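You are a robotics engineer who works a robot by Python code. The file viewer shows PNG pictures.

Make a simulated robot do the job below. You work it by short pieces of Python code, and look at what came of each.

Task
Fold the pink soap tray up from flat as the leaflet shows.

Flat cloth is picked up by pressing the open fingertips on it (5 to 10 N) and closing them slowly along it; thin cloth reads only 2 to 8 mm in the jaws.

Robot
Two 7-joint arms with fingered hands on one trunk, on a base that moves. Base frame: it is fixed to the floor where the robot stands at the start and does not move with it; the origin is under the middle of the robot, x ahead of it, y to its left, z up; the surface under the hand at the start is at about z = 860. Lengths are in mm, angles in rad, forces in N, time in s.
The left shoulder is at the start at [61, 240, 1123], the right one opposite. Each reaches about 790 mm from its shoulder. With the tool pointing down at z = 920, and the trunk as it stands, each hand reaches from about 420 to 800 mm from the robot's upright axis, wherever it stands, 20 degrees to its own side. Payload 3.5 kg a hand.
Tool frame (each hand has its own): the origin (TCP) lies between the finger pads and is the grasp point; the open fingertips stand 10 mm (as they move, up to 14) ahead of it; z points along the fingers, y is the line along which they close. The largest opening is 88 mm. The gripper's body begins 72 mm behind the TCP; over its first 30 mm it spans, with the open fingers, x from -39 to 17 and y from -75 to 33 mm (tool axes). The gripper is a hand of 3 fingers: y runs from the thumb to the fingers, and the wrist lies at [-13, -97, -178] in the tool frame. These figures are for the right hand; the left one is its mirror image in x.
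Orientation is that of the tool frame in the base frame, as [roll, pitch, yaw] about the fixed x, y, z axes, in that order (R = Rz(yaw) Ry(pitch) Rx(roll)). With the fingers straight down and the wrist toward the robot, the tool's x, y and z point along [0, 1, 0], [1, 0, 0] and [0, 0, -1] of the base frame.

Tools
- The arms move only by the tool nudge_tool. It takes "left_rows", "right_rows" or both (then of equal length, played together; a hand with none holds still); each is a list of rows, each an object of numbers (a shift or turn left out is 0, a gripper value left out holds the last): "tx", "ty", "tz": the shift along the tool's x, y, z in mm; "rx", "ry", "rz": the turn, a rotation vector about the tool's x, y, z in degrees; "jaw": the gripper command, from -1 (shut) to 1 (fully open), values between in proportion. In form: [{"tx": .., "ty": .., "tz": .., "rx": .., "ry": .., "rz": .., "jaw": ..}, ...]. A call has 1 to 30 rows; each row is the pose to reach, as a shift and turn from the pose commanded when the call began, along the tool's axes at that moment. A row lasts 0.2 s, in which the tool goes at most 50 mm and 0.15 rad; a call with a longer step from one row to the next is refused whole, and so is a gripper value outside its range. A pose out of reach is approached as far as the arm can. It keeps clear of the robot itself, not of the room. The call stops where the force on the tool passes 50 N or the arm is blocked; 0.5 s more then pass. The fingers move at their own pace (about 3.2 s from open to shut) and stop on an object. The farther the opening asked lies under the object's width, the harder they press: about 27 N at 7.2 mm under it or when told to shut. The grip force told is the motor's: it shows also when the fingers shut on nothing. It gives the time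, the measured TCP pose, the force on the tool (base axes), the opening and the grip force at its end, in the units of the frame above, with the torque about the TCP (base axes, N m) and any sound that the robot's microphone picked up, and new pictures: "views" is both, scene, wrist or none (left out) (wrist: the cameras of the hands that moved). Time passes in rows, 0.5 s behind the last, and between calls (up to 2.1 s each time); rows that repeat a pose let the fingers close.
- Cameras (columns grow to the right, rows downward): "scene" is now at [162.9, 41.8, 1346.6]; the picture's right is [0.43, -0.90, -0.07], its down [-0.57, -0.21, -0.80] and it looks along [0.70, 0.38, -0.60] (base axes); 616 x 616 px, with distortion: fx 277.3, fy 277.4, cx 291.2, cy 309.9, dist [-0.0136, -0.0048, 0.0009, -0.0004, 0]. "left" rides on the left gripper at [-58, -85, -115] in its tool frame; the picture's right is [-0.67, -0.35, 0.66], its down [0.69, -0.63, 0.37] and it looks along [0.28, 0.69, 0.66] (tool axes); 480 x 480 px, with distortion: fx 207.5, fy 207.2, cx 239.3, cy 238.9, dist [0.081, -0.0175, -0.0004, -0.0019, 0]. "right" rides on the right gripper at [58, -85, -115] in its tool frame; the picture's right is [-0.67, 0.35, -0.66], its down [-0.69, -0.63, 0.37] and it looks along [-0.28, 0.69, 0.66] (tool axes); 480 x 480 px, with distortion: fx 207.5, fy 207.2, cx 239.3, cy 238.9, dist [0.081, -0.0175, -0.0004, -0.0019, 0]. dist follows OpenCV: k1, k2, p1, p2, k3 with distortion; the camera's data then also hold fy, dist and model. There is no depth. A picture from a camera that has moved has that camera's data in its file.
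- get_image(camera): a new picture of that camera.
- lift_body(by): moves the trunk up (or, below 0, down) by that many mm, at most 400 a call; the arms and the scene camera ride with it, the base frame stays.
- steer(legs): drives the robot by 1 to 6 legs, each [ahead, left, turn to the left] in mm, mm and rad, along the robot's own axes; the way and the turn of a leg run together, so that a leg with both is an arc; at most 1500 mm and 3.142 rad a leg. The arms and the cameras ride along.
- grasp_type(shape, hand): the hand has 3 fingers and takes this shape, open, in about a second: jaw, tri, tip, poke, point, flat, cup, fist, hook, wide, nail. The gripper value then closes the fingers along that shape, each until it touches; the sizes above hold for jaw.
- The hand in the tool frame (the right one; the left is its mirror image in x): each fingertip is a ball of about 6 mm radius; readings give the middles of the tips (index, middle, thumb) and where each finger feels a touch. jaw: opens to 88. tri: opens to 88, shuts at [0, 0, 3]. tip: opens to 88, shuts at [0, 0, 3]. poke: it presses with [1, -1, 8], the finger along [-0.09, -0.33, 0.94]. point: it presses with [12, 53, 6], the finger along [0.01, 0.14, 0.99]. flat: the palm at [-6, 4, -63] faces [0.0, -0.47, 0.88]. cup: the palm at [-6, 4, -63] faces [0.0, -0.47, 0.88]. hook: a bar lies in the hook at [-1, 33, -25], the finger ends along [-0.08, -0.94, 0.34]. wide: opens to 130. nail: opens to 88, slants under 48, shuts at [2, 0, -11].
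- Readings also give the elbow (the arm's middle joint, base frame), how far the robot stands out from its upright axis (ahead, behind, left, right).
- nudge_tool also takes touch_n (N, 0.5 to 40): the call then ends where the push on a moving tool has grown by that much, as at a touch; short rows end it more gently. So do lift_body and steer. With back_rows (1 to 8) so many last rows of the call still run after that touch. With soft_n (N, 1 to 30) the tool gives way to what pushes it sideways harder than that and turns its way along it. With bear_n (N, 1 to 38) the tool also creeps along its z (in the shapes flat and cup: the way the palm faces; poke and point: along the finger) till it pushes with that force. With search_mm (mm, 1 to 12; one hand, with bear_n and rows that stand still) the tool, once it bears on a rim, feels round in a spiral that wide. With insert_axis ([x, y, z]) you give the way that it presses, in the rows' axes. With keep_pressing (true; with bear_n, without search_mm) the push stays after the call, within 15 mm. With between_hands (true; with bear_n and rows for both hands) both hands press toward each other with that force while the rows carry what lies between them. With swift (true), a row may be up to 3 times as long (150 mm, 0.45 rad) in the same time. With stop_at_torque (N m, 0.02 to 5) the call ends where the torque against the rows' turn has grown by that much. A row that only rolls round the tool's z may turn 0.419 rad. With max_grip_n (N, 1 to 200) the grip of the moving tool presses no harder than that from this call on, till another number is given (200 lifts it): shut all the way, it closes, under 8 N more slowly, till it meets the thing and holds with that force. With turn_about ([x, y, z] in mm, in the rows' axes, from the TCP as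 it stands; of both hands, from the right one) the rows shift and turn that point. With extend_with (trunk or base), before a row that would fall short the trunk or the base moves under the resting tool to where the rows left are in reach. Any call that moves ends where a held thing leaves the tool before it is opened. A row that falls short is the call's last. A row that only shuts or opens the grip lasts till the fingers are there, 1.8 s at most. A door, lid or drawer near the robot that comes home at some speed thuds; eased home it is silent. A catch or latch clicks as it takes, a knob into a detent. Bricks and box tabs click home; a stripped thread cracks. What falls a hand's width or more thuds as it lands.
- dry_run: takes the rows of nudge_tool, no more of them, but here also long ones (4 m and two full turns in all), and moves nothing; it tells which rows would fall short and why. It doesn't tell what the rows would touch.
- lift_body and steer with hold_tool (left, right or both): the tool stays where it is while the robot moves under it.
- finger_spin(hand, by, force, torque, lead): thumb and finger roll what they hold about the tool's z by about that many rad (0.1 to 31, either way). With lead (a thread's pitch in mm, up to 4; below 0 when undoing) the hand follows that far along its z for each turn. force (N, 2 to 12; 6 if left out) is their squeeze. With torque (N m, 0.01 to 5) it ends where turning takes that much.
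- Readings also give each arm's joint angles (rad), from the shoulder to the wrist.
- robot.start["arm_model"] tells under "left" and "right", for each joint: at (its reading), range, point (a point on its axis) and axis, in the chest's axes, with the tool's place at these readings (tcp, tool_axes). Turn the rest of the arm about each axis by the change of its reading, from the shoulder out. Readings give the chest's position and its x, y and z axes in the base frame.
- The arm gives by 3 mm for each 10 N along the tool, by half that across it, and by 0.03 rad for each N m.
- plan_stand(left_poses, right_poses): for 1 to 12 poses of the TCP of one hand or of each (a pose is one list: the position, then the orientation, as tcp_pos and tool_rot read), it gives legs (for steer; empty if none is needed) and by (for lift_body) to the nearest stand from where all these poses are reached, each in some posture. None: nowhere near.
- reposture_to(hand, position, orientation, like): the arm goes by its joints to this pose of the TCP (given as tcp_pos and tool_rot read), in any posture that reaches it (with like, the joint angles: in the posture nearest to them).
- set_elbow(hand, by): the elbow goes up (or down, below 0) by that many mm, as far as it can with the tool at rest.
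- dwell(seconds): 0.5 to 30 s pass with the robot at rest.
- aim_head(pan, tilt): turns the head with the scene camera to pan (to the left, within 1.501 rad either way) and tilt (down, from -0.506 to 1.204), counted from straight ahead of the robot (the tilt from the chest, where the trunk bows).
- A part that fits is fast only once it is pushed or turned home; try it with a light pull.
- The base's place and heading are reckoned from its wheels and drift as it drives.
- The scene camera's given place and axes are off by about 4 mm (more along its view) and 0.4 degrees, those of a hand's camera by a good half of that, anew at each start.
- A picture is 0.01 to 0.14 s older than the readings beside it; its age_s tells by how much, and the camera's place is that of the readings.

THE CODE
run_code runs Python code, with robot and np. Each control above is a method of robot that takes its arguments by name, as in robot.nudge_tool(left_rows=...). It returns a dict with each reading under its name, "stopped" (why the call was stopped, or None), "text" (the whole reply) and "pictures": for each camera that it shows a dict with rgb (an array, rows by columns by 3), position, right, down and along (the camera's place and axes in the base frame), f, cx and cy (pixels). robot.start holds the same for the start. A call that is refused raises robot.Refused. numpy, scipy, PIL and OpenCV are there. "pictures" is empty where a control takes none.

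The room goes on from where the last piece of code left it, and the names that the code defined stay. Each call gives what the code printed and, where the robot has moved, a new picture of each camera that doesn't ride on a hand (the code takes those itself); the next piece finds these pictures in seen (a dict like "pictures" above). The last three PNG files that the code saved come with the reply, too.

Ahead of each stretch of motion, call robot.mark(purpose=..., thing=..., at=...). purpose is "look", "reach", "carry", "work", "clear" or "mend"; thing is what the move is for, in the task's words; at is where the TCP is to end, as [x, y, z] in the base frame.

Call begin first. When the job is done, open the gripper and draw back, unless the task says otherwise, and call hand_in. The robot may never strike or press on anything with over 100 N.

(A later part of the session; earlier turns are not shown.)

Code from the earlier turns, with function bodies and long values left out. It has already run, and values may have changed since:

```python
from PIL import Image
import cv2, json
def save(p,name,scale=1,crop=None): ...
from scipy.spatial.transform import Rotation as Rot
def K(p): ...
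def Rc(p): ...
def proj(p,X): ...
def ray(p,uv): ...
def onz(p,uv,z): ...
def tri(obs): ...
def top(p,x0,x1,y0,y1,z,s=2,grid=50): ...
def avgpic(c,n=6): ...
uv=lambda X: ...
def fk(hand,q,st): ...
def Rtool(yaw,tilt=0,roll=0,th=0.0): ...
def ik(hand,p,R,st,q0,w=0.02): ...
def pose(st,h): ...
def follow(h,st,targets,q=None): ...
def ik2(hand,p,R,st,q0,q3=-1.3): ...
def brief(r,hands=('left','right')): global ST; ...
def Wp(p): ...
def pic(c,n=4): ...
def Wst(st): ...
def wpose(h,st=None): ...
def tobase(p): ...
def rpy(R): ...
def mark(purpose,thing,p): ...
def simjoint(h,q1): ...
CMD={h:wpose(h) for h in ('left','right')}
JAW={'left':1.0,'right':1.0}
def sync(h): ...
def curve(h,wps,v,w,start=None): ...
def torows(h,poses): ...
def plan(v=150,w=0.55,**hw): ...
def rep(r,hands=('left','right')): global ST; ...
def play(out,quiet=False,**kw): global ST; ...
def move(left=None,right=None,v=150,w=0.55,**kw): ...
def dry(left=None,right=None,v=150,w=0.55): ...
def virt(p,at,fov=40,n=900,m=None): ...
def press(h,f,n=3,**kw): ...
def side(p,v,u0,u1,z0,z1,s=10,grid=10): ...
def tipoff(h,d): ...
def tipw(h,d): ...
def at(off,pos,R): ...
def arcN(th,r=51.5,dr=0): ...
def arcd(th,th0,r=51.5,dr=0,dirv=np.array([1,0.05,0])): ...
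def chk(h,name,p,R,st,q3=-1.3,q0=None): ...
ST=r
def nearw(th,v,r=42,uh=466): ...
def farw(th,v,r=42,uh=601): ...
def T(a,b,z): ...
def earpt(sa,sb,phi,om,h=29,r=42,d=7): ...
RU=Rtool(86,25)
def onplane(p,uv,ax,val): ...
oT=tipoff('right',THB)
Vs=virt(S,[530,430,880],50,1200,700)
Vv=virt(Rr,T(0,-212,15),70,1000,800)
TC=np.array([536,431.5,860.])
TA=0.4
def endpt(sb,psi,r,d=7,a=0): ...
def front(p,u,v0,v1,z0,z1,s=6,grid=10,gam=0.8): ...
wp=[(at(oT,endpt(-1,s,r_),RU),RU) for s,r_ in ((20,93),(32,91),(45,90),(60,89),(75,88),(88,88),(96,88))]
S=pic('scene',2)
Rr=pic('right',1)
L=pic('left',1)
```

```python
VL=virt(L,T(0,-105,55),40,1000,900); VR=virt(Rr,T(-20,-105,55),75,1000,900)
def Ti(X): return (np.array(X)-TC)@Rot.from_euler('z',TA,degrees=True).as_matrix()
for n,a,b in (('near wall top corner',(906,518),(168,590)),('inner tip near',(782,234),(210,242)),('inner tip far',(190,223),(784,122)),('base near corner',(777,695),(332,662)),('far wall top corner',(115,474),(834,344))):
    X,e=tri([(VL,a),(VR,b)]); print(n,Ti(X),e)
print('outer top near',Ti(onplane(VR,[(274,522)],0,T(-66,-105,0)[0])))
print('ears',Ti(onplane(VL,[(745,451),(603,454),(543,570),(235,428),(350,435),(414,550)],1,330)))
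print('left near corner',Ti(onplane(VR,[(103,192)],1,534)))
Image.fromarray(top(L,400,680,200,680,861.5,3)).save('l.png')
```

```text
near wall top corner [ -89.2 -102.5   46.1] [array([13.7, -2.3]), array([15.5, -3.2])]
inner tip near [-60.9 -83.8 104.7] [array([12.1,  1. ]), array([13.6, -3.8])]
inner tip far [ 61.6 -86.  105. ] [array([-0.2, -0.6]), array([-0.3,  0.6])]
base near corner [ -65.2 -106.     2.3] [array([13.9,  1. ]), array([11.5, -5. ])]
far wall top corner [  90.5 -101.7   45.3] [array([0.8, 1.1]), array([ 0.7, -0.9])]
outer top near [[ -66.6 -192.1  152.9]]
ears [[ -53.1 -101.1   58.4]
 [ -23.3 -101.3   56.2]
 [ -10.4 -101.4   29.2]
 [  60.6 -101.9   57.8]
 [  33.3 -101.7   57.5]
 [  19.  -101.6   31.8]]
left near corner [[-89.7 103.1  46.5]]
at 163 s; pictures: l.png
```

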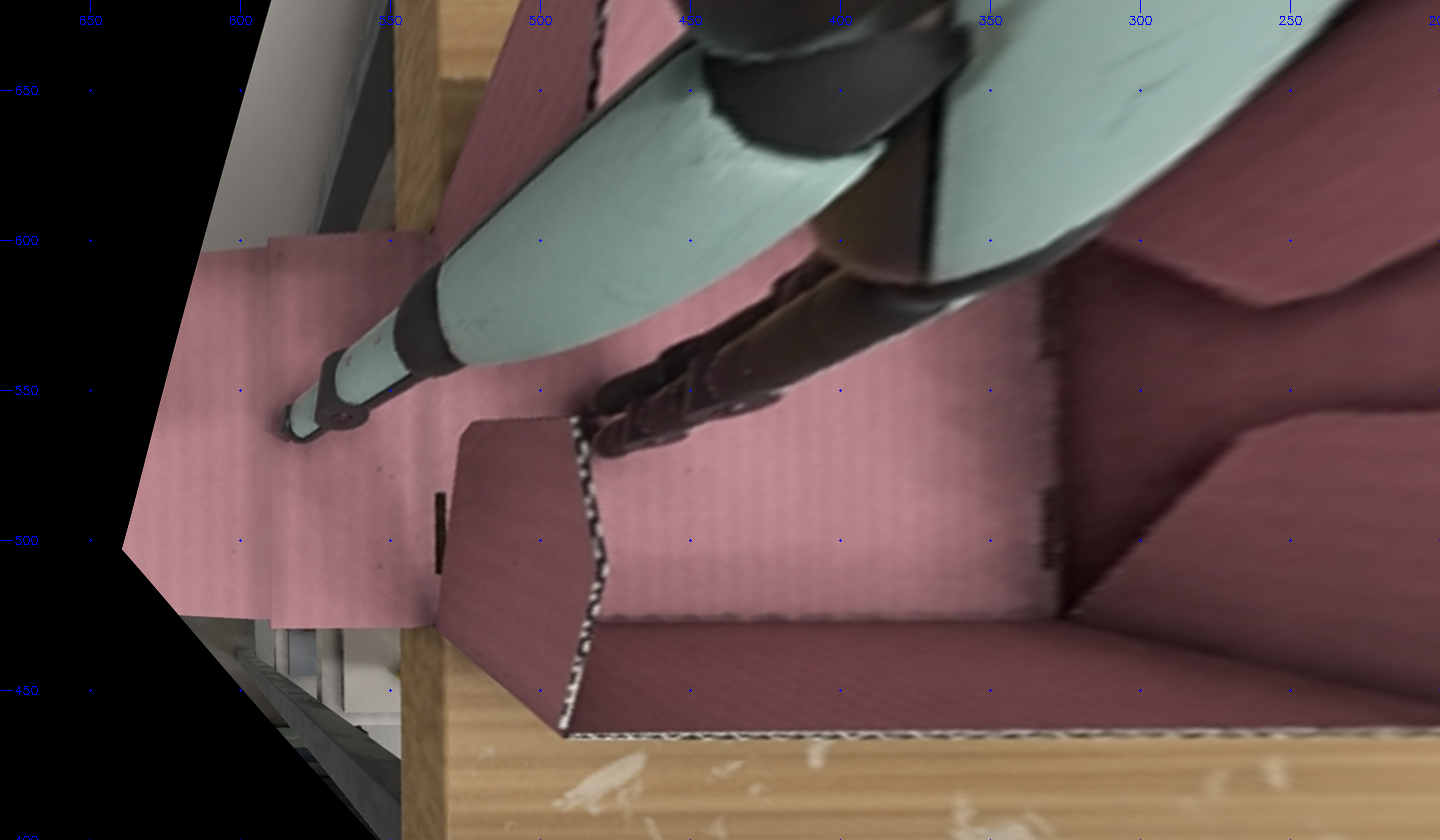

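```python
sw=Wst(ST)
RP=Rtool(0.4,0,35); print('L z',RP[:,2],'cam',RP@np.array([-64,-99,-128]))
RP=Rtool(0.4,0,-35); print('L z',RP[:,2],'cam',RP@np.array([-64,-99,-128]))
RC=Rtool(0.4,0,4); print('R z',RC[:,2],'cam',RC@np.array([64,-99,-128]))
chk('left','pinch',T(80,60,35),RP,sw,q3=-0.9,q0=np.array([1.2,.8,-.9,1.4,1.5,-1.3,0.8]))
chk('right','clamp',T(0,-35,45),RC,sw,q3=-1.0,q0=np.array([1.2,.8,-.9,1.4,1.5,-1.3,1.5]))
sync('left');sync('right'); pl,Rl=CMD['left']
Lw=[(pl+[0,0,40],Rl),(pl+[15,0,72],Rtool(-75,0,-5)),(T(84,85,76),RP,0.0)]
Rw=[(at(oT,endpt(-1,84,100),RU),RU),(at(oT,endpt(-1,84,122),RU),RU),(T(-25,-38,95),Rtool(0.4,10,4))]
dry(left=Lw,right=Rw)
dry(left=Lw+[(T(80,60,35),RP)],right=Rw+[(T(0,-35,45),RC)])
```

```text
L z [-0.   0.6 -0.8] cam [ -98.1 -126.5   68.1]
L z [ 0.  -0.6 -0.8] cam [-99.1  20.3 141.6]
R z [-0.   0.1 -1. ] cam [-99.4  54.2 132.2]
left pinch [1.13, 0.79, -0.9, 1.47, 1.29, -0.9, 1.31] 0.0 0.0 elbow [ 297.5  788.  1029.8] wrist [ 517.9  603.8 1033.3]
right clamp [1.3, 0.54, -1.0, 1.69, 1.22, -1.83, 1.87] 0.0 0.0 elbow [ 342.4  103.9 1037.6] wrist [ 439.5  370.7 1081.5]
22 rows: every row is in reach
left fingertips at the last pose, as now bent (base frame): [[542.0, 645.0, 931.0], [540.0, 656.0, 923.0], [444.0, 627.0, 930.0]]
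right fingertips at the last pose, as now bent (base frame): [[438.0, 500.0, 968.0], [408.0, 483.0, 991.0], [387.0, 490.0, 960.0]]
19 rows: every row is in reach
left fingertips at the last pose, as now bent (base frame): [[544.0, 621.0, 890.0], [541.0, 632.0, 881.0], [445.0, 603.0, 888.0]]
right fingertips at the last pose, as now bent (base frame): [[464.0, 509.0, 913.0], [438.0, 493.0, 942.0], [412.0, 498.0, 914.0]]
at 163 s; pictures: scene
```

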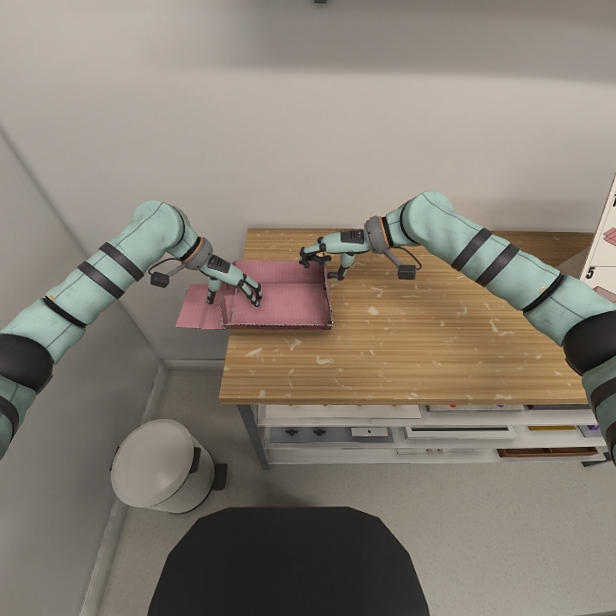

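```python
mark('clear','right end wall of the tray',at(oT,endpt(-1,72,122),RU))
r=move(right=[(at(oT,endpt(-1,s,r_),RU),RU) for s,r_ in ((82,92),(72,104),(72,122))],v=80,quiet=True)
sync('left'); pl,Rl=CMD['left']; CMD['left']=(pl-[0,0,3],Rl)
mark('reach','long walls of the tray',T(80,60,35))
Lw=[(pl+[0,0,40],Rl),(pl+[15,0,76],Rtool(-80,0,-3)),(T(84,85,80),RP,0.0)]
Rw=[(T(-25,-45,100),Rtool(0.4,10,4))]
r=move(left=Lw,right=Rw,v=140,w=0.6)
r=robot.grasp_type(shape='wide',hand='right'); JAW['right']=1.0; rep(r)
L=pic('left',1); Image.fromarray(top(L,400,680,300,680,906,3.5)).save('l.png')
Rr=pic('right',1); Image.fromarray(top(Rr,400,680,200,600,906,3.5)).save('r.png')
```

```text
t 168.2 stopped: None
  left p [619.1 515.7 937.3] dev [-0.3 -1.4 -2.7] [ 1.   0.4 -0.1] F [-0.3 -0.2 -0.1] T [-0.02, -0.03, 0.0] w 37.7 gf 0.0
      tips [[-4.9, 24.6, 3.0], [9.2, 25.9, 3.9], [-1.4, -22.3, 0.9]] W [[643.7, 510.1, 937.4], [644.9, 521.2, 928.8], [596.8, 513.9, 937.5]] q [1.11, 0.8, -0.7, 1.51, 1.38, -1.12, 1.28]
  right p [513.8 385.6 957.8] dev [ 2.5 -0.7 -2.2] [-0.2 -0.1 -0.1] F [-0.4 -0.1 -0.8] T [-0.02, 0.0, 0.01] w 39.9 gf 0.1
      tips [[0.3, 25.6, -10.1], [-7.6, -3.4, -39.8], [-0.3, -27.4, -11.6]] W [[537.2, 385.1, 972.2], [503.5, 375.4, 995.8], [484.8, 384.7, 964.4]] q [1.52, 0.72, -1.23, 1.96, 1.26, -1.84, 2.18]
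   left joints allow a turn about the tool's z of : [1.571, -1.745]
   right joints allow a turn about the tool's z of : [0.524, -3.316]
t 169.1 stopped: None
  left p [619.4 515.5 937.5] dev [-0.  -1.6 -2.5] [ 1.2  0.3 -0.1] F [0.2 0.2 0. ] T [0.01, -0.0, 0.0] w 42.0 gf 0.1
      tips [[-5.1, 27.6, 2.9], [9.2, 28.3, 3.1], [0.1, -28.0, 3.1]] W [[647.0, 509.8, 937.8], [647.6, 521.6, 929.7], [591.4, 513.7, 935.0]] q [1.11, 0.8, -0.7, 1.51, 1.38, -1.12, 1.28]
  right p [513.9 385.4 957.7] dev [ 2.6 -1.  -2.3] [-0.2 -0.1  0. ] F [-0.1  0.2 -0.8] T [0.02, 0.01, 0.0] w 127.6 gf 0.0
      tips [[5.1, 69.4, -10.7], [-8.9, 68.1, -9.2], [0.1, -70.2, -11.5]] W [[580.4, 389.4, 980.7], [579.4, 375.6, 978.1], [442.8, 385.0, 956.7]] q [1.52, 0.72, -1.23, 1.96, 1.26, -1.84, 2.18]
at 169 s; pictures: scene, l.png, r.png
```

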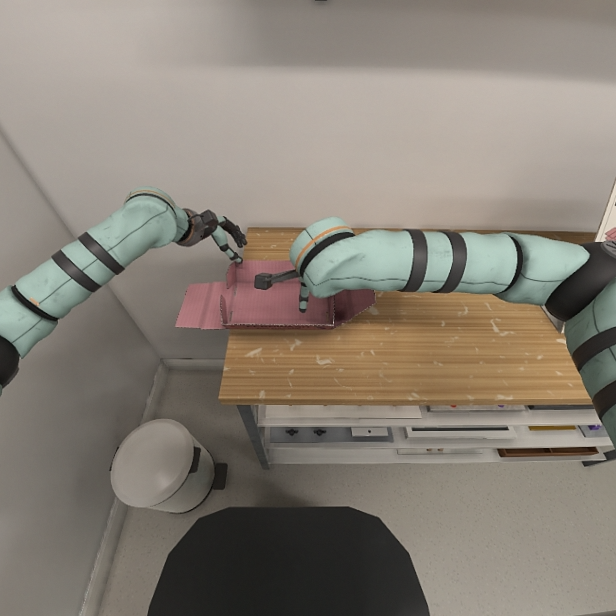

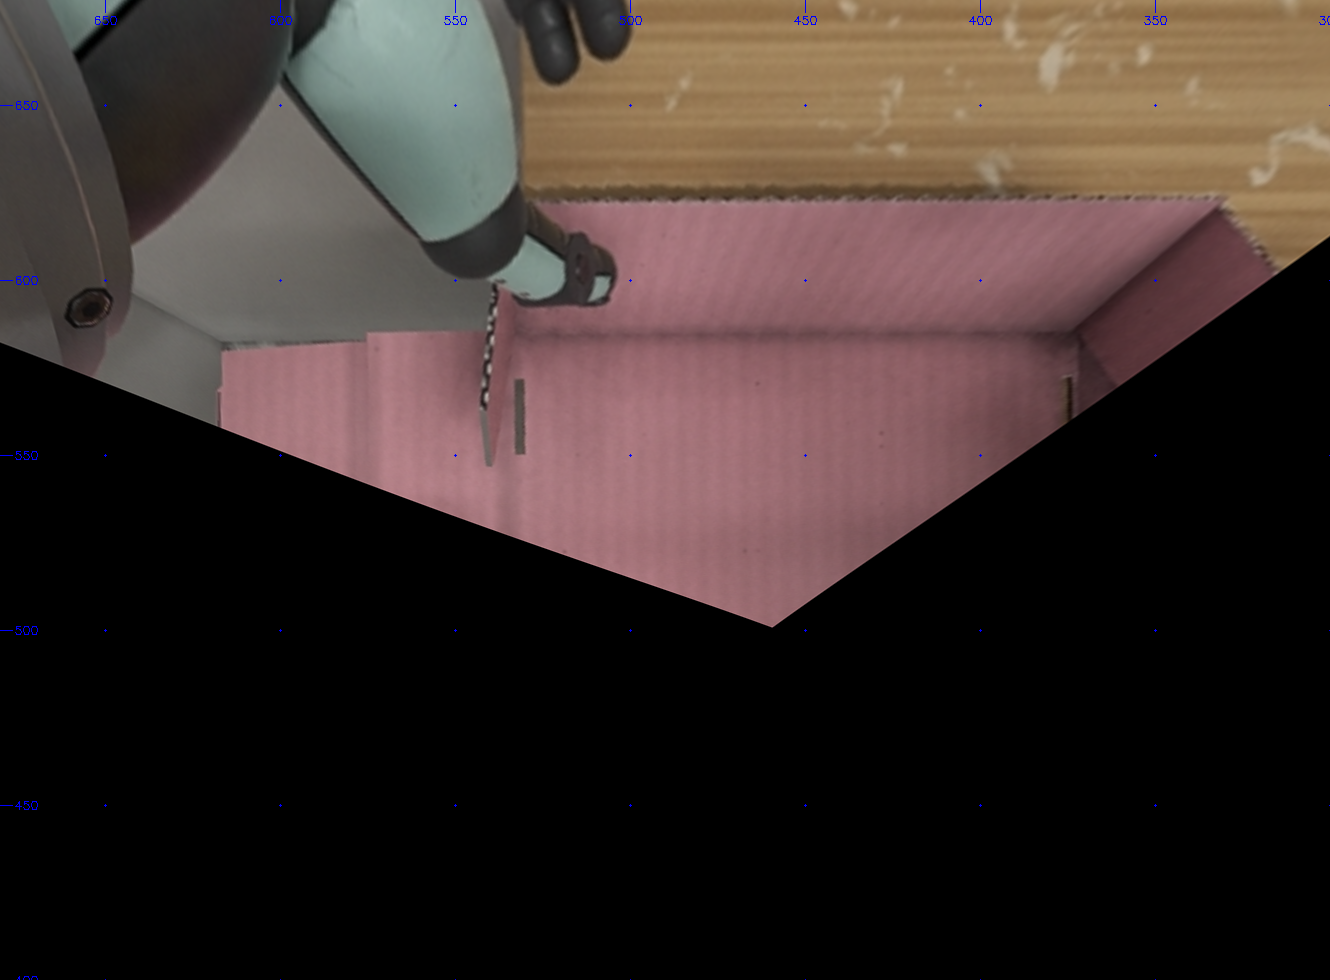

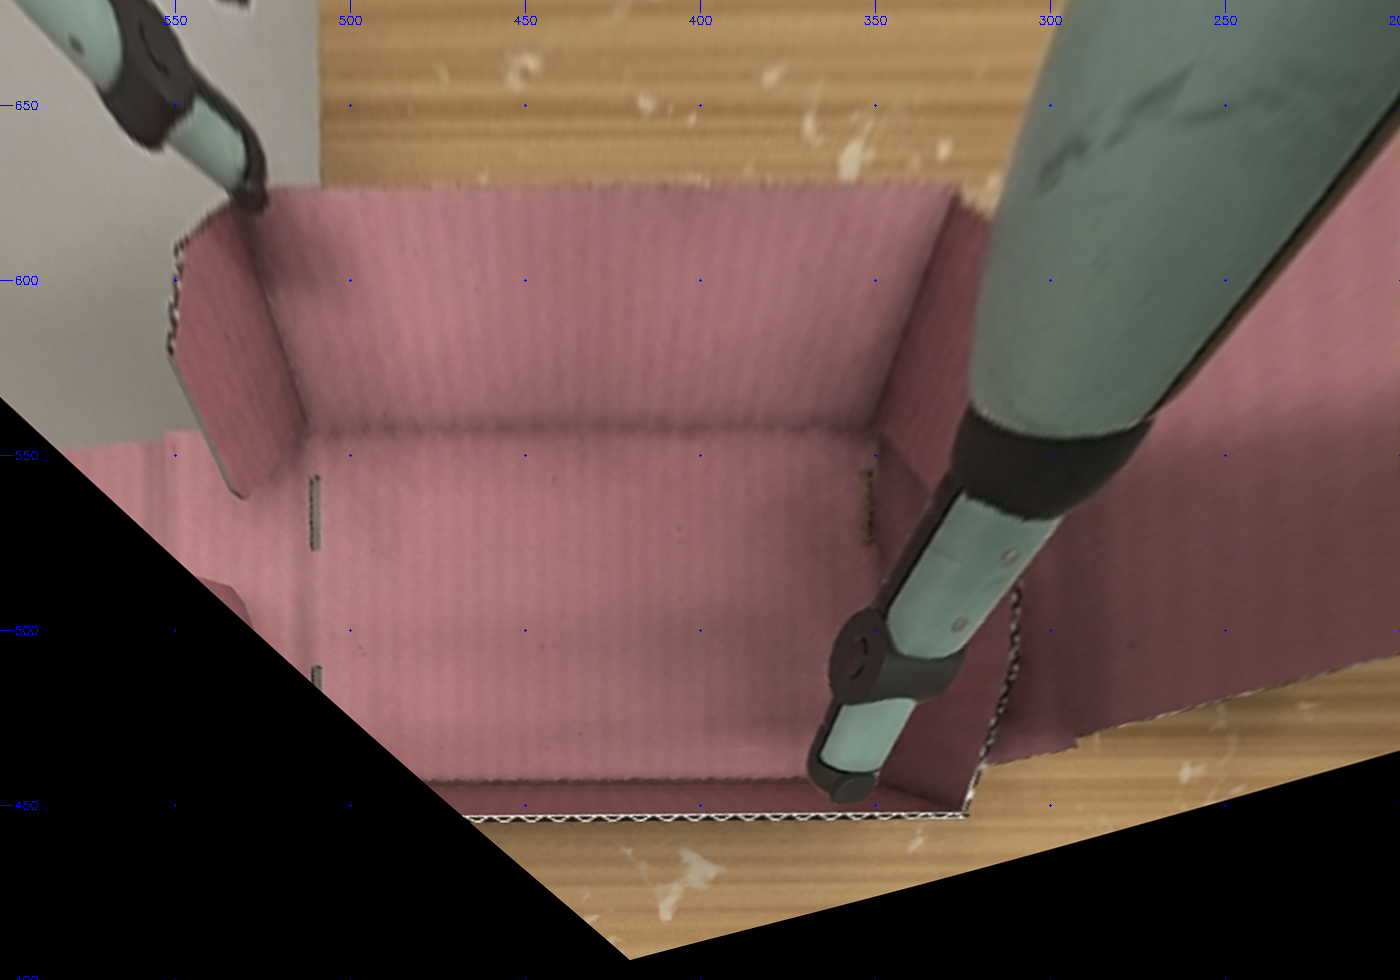

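```python
sync('left');sync('right'); oW=np.array([0,-71.2,-12.8]); RC1=Rtool(0.4,12,0)
mark('reach','far long wall of the tray',T(80,58,37))
r=move(left=[(T(84,66,50),RP),(T(82,58,37),RP,-0.3)],right=[(at(oW,T(-106,-35,46),RC1),RC1)],v=70,quiet=True)
mark('work','hold the far long wall upright',T(76,58,37))
r=move(left=[(T(76,58,37),RP,-1.0)],max_grip_n=12)
r=robot.nudge_tool(left_rows=[{'jaw':-1.0}]); rep(r)
L=pic('left',1); Image.fromarray(top(L,400,680,300,680,912,3.5)).save('l.png')
Rr=pic('right',1); Image.fromarray(top(Rr,400,680,200,600,861.5,3.5)).save('r.png')
```

```text
t 172.3 stopped: None
  left p [612.4 491.8 896.4] dev [ 0.8  1.8 -0.6] [0.3 0.1 0.2] F [ 0.5 -0.5 -0.1] T [-0.01, 0.0, 0.03] w 0.0 gf 4.4
      tips [[-4.9, 8.5, 4.4], [8.9, 3.5, 2.8], [-1.1, -6.5, 3.4]] W [[621.0, 485.4, 895.6], [615.9, 497.6, 889.0], [606.0, 488.9, 894.2]] q [1.05, 0.73, -0.73, 1.51, 1.24, -1.05, 1.31]
   left_touch : [[-5.7, 3.0, 2.0], None, [0.9, -1.5, 4.8]]
   left joints allow a turn about the tool's z of : [1.571, -1.92]
t 173.0 stopped: None
  left p [612.3 491.9 896.5] dev [ 0.8  1.8 -0.5] [0.3 0.1 0.2] F [-0.5 -0.1  0.8] T [0.0, 0.02, -0.01] w 0.8 gf 11.9
      tips [[-3.7, 5.6, 2.9], [9.2, 3.2, 2.9], [-0.5, -4.8, 2.1]] W [[618.0, 487.2, 896.2], [615.5, 497.8, 888.9], [607.6, 490.2, 895.1]] q [1.05, 0.73, -0.73, 1.51, 1.24, -1.05, 1.31]
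  right p [501.3 398.5 907.8] dev [-1.2  2.3 -0.5] [ 0.3  0.1 -0.4] F [0.3 0.  0.1] T [-0.0, -0.01, -0.02] w 129.9 gf 0.0
      tips [[4.4, 70.2, -13.1], [-8.8, 71.1, -11.2], [0.0, -70.7, -12.2]] W [[567.3, 402.8, 935.1], [568.6, 389.6, 933.4], [429.6, 398.6, 905.2]] q [1.47, 0.63, -1.32, 1.94, 1.14, -1.91, 2.27]
   left_mean force : [-0.29, -0.34, 0.9]
   left_touch : [[-5.4, 3.5, 2.3], [8.2, 0.3, 1.5], [-0.1, -0.8, 3.0]]
   right_mean force : [0.14, 0.48, 0.25]
   left joints allow a turn about the tool's z of : [1.571, -1.92]
at 173 s; pictures: scene, l.png, r.png
```

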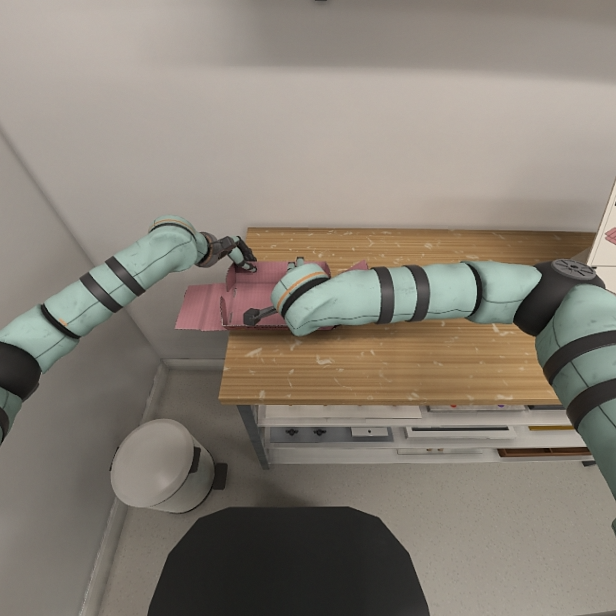

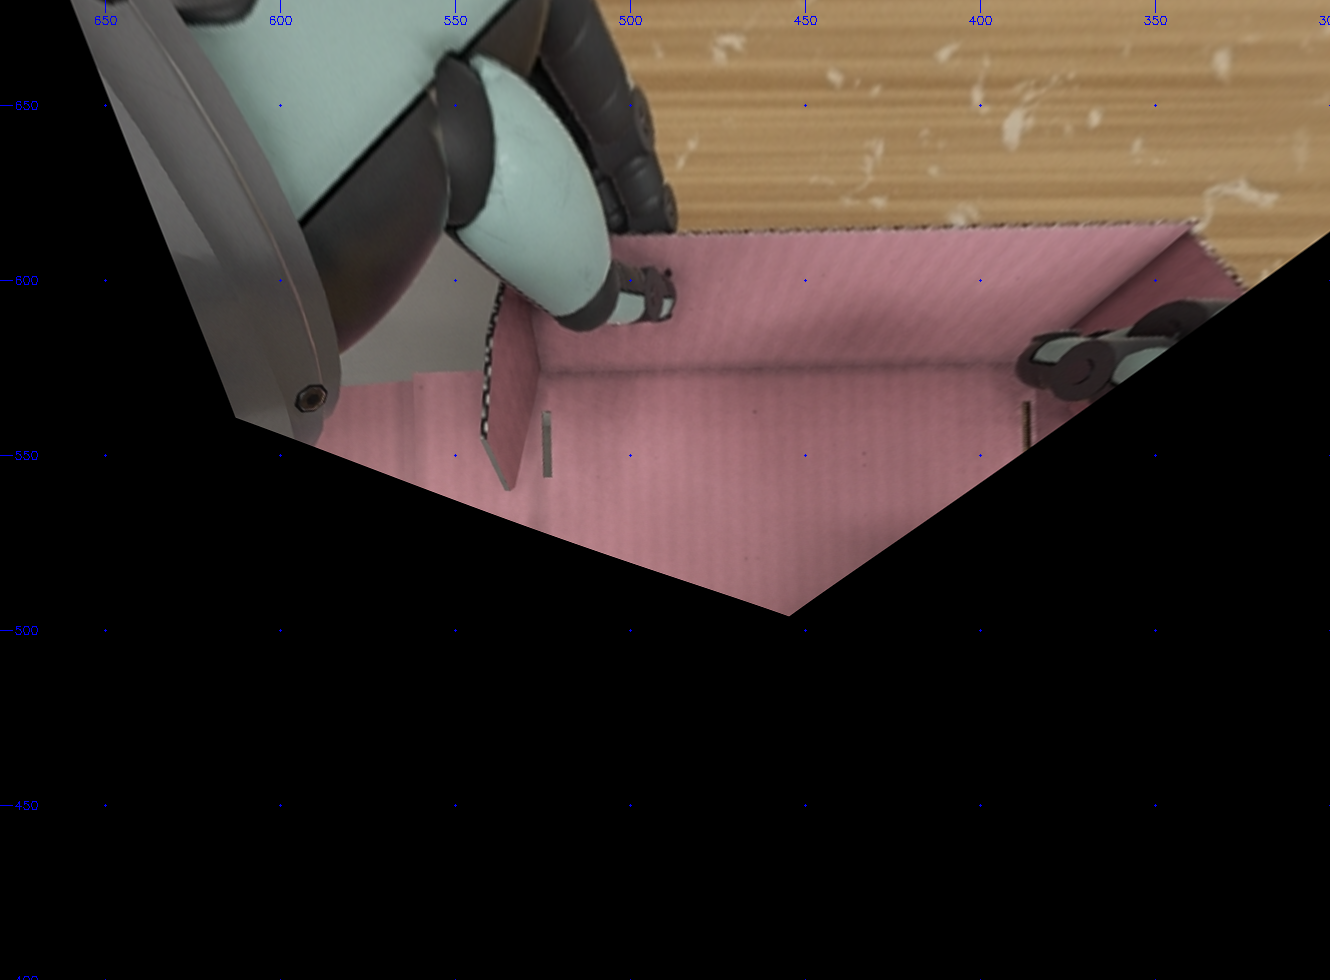

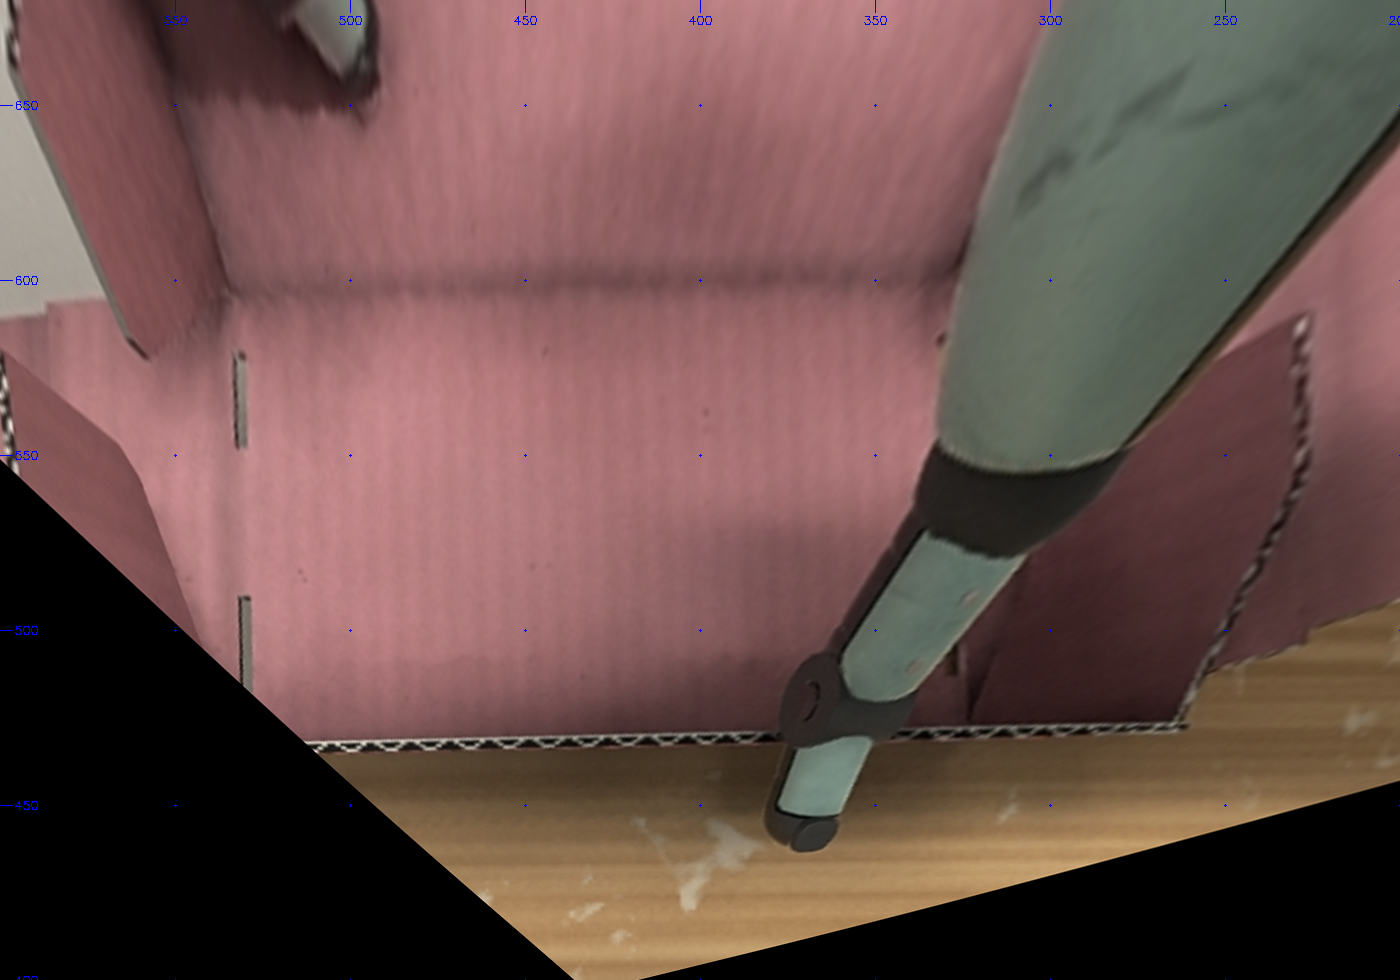

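```python
sync('right'); RC1=Rtool(0.5,12,25); oW=np.array([0,-71,-12.6])
mark('work','hold the long walls upright',at(oW,[473,455,916],Rtool(0.5,0,25)))
wp=[(at(oW,[430,453,903],RC1),RC1),(at(oW,[456,455,904],RC1),RC1,None,30)]
dry(right=wp+[(at(oW,[473,455,916],Rtool(0.5,0,25)),Rtool(0.5,0,25))])
r=move(right=wp,v=70); rep(r,('left',))
L=pic('left',1); Image.fromarray(top(L,400,680,300,680,912,3.5)).save('l.png')
Rr=pic('right',1); Image.fromarray(top(Rr,400,680,200,600,861.5,3.5)).save('r.png'); Image.fromarray(top(Rr,400,680,200,600,912,3.5)).save('s.png')
```

```text
12 rows: every row is in reach
right fingertips at the last pose, as now bent (base frame): [[499.0, 582.0, 919.0], [503.0, 571.0, 912.0], [363.0, 545.0, 917.0]]
t 175.4 stopped: None
  right p [525.9 453.3 908.8] dev [-2.1 -1.3  2.6] [-0.1  0.5  0.3] F [-3.1 -1.   5.8] T [-0.0, 0.35, 0.03] w 129.7 gf 0.1
      tips [[4.4, 70.2, -13.1], [-8.8, 71.1, -11.2], [1.1, -70.9, -13.5]] W [[592.2, 446.7, 935.0], [593.6, 435.4, 927.9], [453.8, 453.9, 908.4]] q [1.35, 0.61, -1.23, 1.84, 0.84, -1.45, 2.26]
   left_touch : [[-5.0, 1.8, 1.7], [8.2, -0.1, 1.7], [0.9, -0.6, 3.2]]
   right_touch : [None, None, [-1.0, -57.8, -17.1]]
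   right joints allow a turn about the tool's z of : [1.047, -5.061]
t 175.4 stopped: None
  left p [612.5 490.5 897.3] dev [0.9 0.5 0.3] [0.3 0.1 0.2] F [0.8 0.3 1.7] T [0.0, 0.0, -0.02] w 0.3 gf 12.1
      tips [[-3.7, 5.6, 2.9], [9.2, 3.2, 2.9], [0.4, -4.7, 2.1]] W [[618.1, 485.9, 897.0], [615.6, 496.5, 889.7], [607.8, 489.6, 895.4]] q [1.05, 0.73, -0.73, 1.51, 1.25, -1.05, 1.31]
   left_touch : [[-5.0, 1.8, 1.7], [8.2, -0.1, 1.7], [0.9, -0.6, 3.2]]
   right_touch : [None, None, [-1.0, -57.8, -17.1]]
   right joints allow a turn about the tool's z of : [1.047, -5.061]
at 175 s; pictures: scene, l.png, r.png, s.png
```

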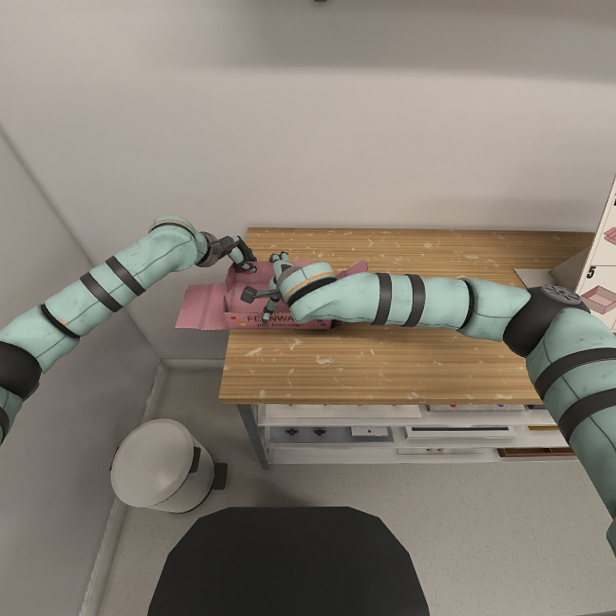

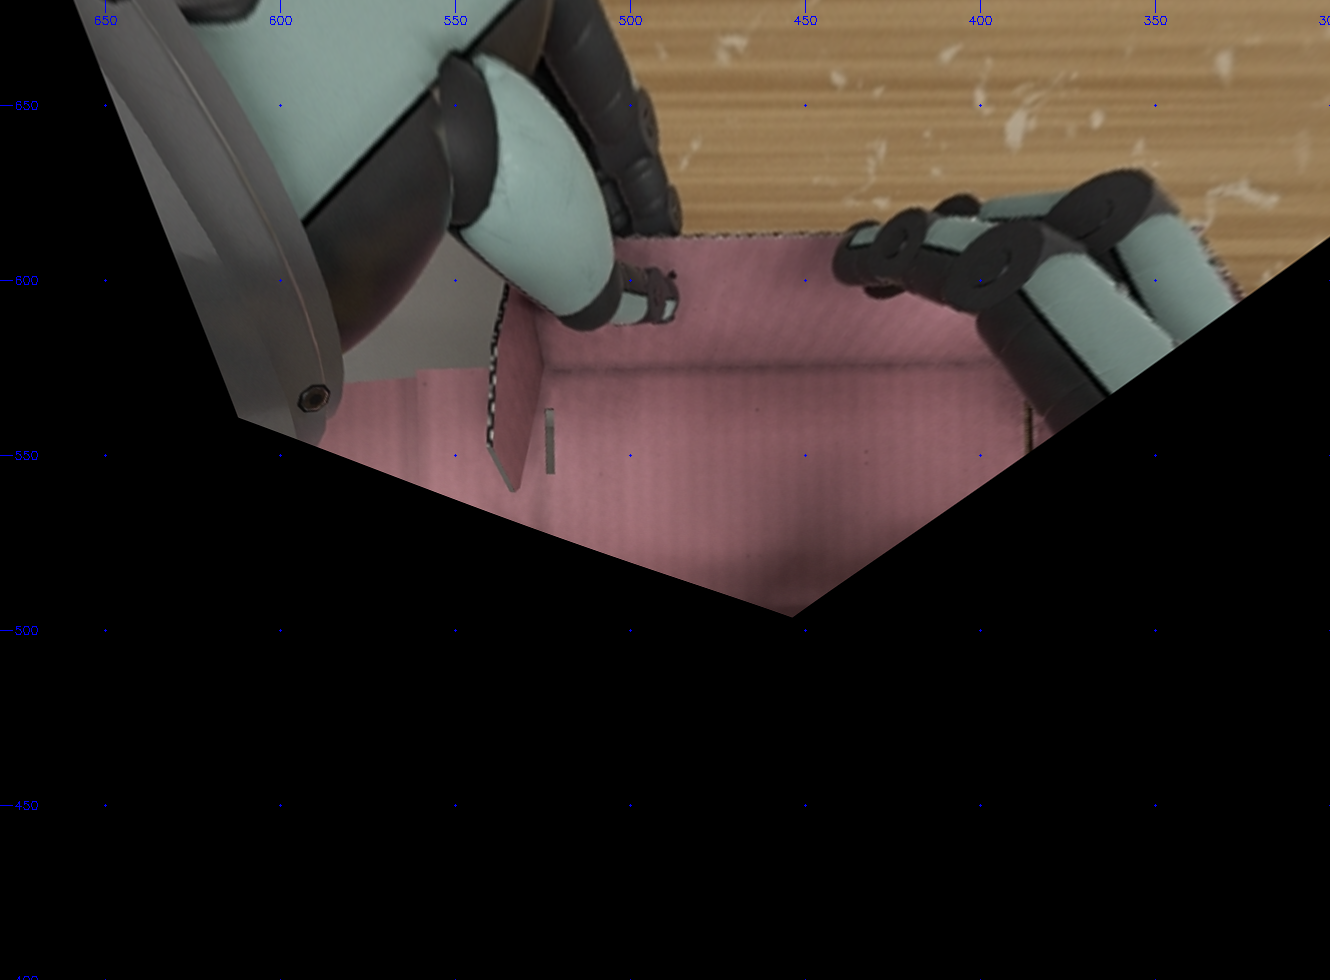

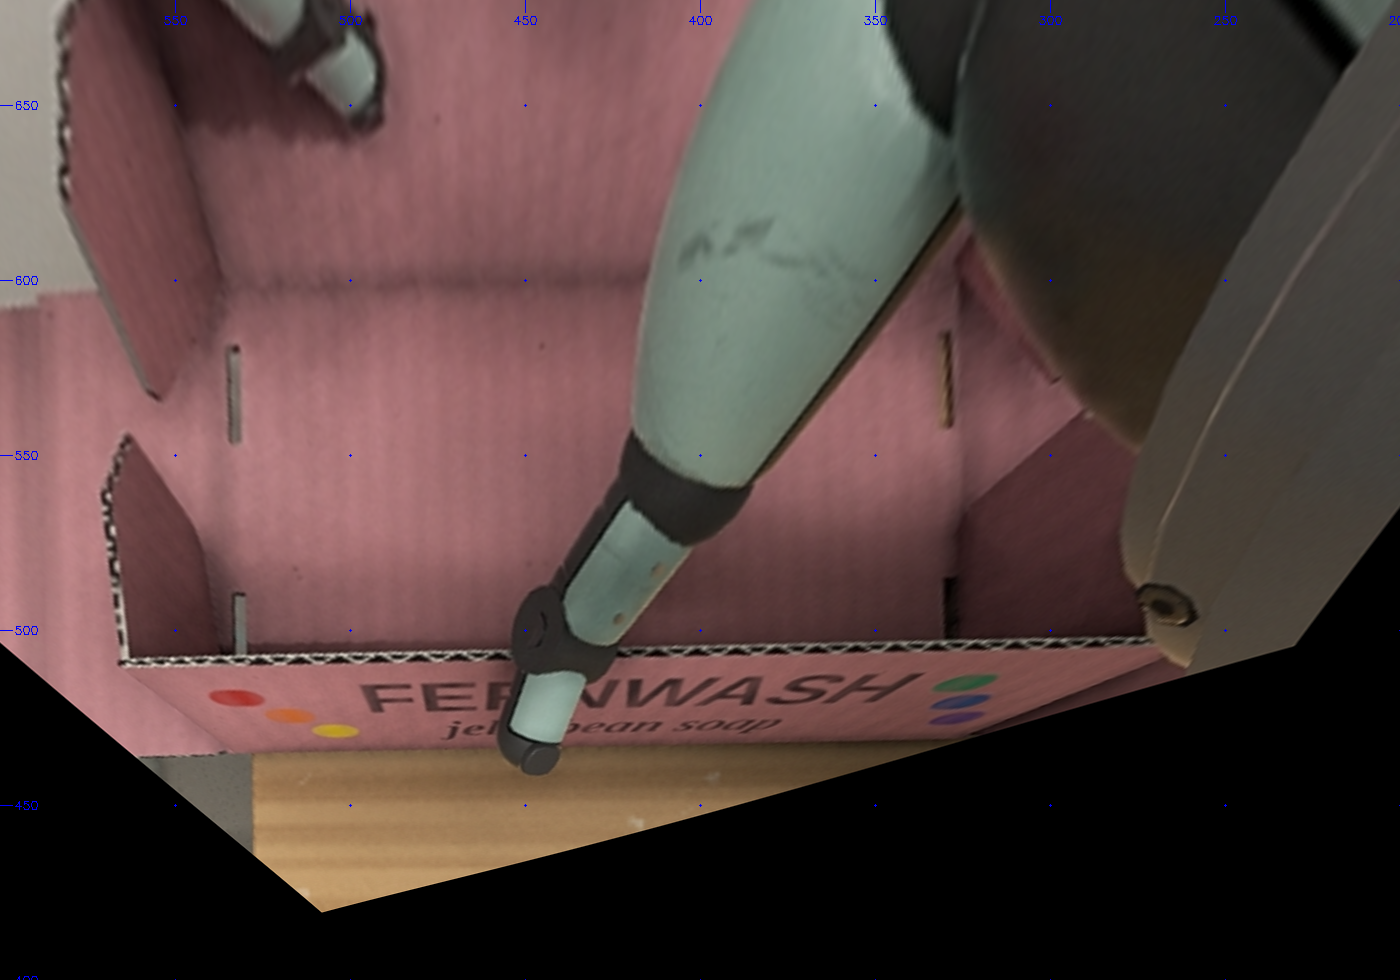

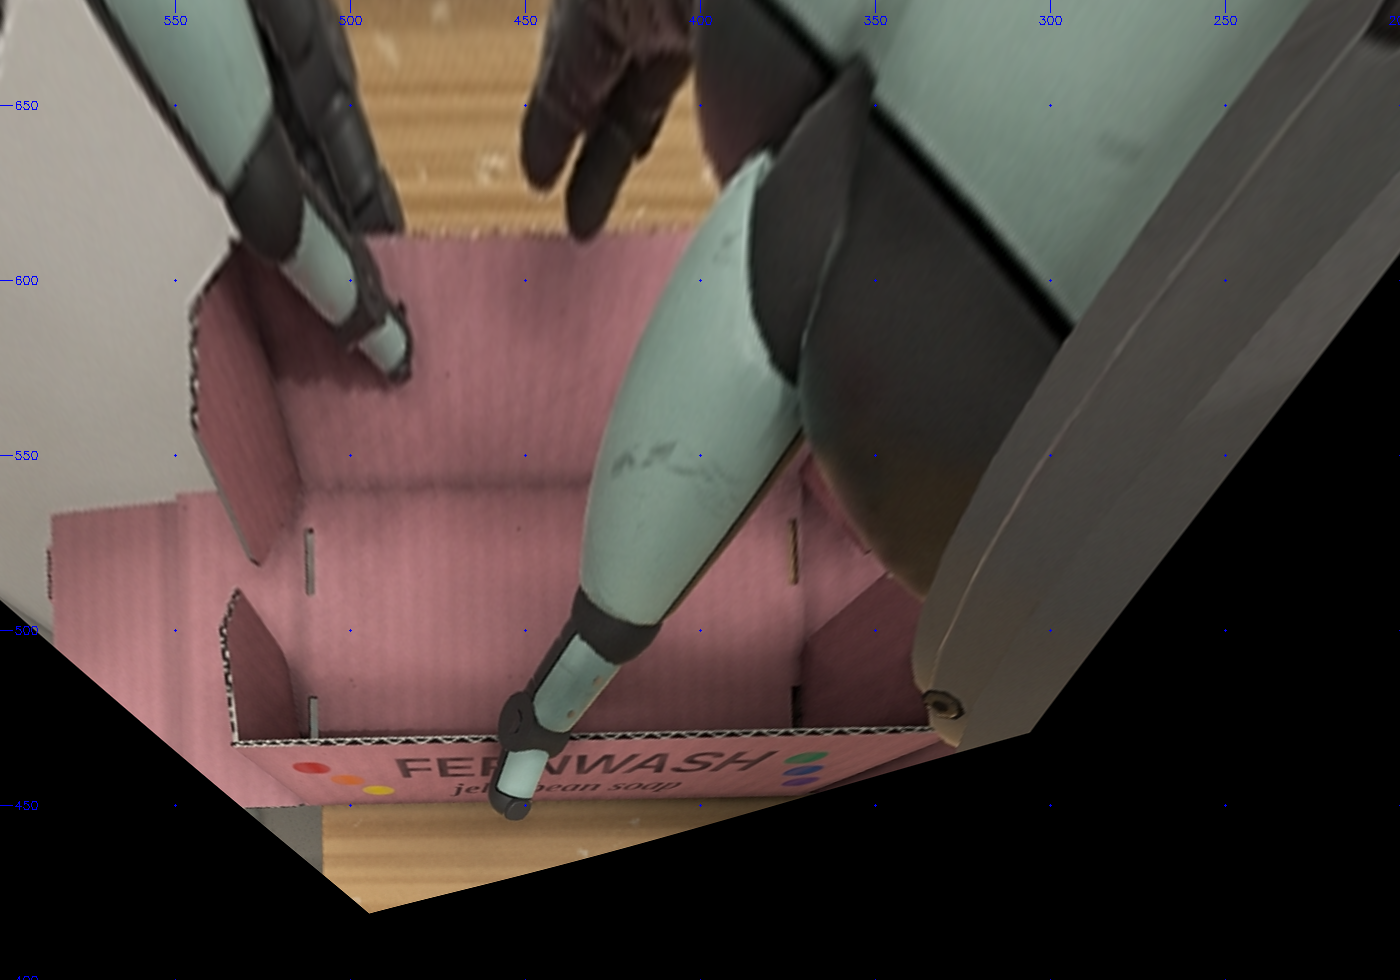

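```python
pl,Rl=CMD['left']
r=move(left=[(pl+[-11.5,0,1.8],Rl)],v=20)
RC2=Rtool(0.5,3.5,25)
r=move(right=[(at(oW,[459,454.5,912],RC1),RC1),(at(oW,[463.5,454.5,916.5],RC2),RC2)],v=20,w=0.2)
L=pic('left',1); Image.fromarray(top(L,500,660,330,600,912,5)).save('l.png')
Rr=pic('right',1); Image.fromarray(top(Rr,400,680,300,600,912,4)).save('s.png')
```

```text
t 176.3 stopped: None
  left p [600.4 491.3 899.6] dev [0.3 1.2 0.8] [ 0.2 -0.2  0.3] F [ 1.7 -0.2  2.8] T [0.01, -0.01, 0.0] w 0.2 gf 11.8
      tips [[-4.1, 3.4, 2.0], [9.5, 4.0, 3.9], [0.4, -4.7, 2.1]] W [[603.9, 486.8, 900.3], [604.4, 496.9, 891.0], [595.7, 490.3, 897.6]] q [1.03, 0.75, -0.73, 1.57, 1.23, -1.07, 1.36]
   left_touch : [[-3.5, 1.0, 1.9], [9.7, 0.7, 3.7], [-0.1, -1.0, 3.0]]
   right_touch : [None, None, [-1.5, -57.4, -16.8]]
   left joints allow a turn about the tool's z of : [1.745, -1.571]
t 178.0 stopped: None
  right p [535.4 457.5 909.8] dev [ 0.3 -1.1  0.8] [-0.3  0.2  0.2] F [-0.3 -0.2  0.9] T [0.02, -0.02, 0.0] w 129.6 gf 0.0
      tips [[4.4, 70.2, -13.1], [-8.8, 71.1, -11.2], [-2.3, -70.5, -12.9]] W [[604.8, 455.1, 927.2], [605.9, 443.9, 920.0], [464.3, 451.0, 916.9]] q [1.41, 0.62, -1.22, 1.74, 1.03, -1.32, 2.09]
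   left_touch : [[-5.0, 1.2, 1.8], [10.1, 0.7, 2.4], [0.2, -0.4, 2.2]]
   right_touch : [None, None, [-4.7, -65.7, -8.8]]
   right joints allow a turn about the tool's z of : [0.873, -0.873]
at 178 s; pictures: scene, l.png, s.png
```

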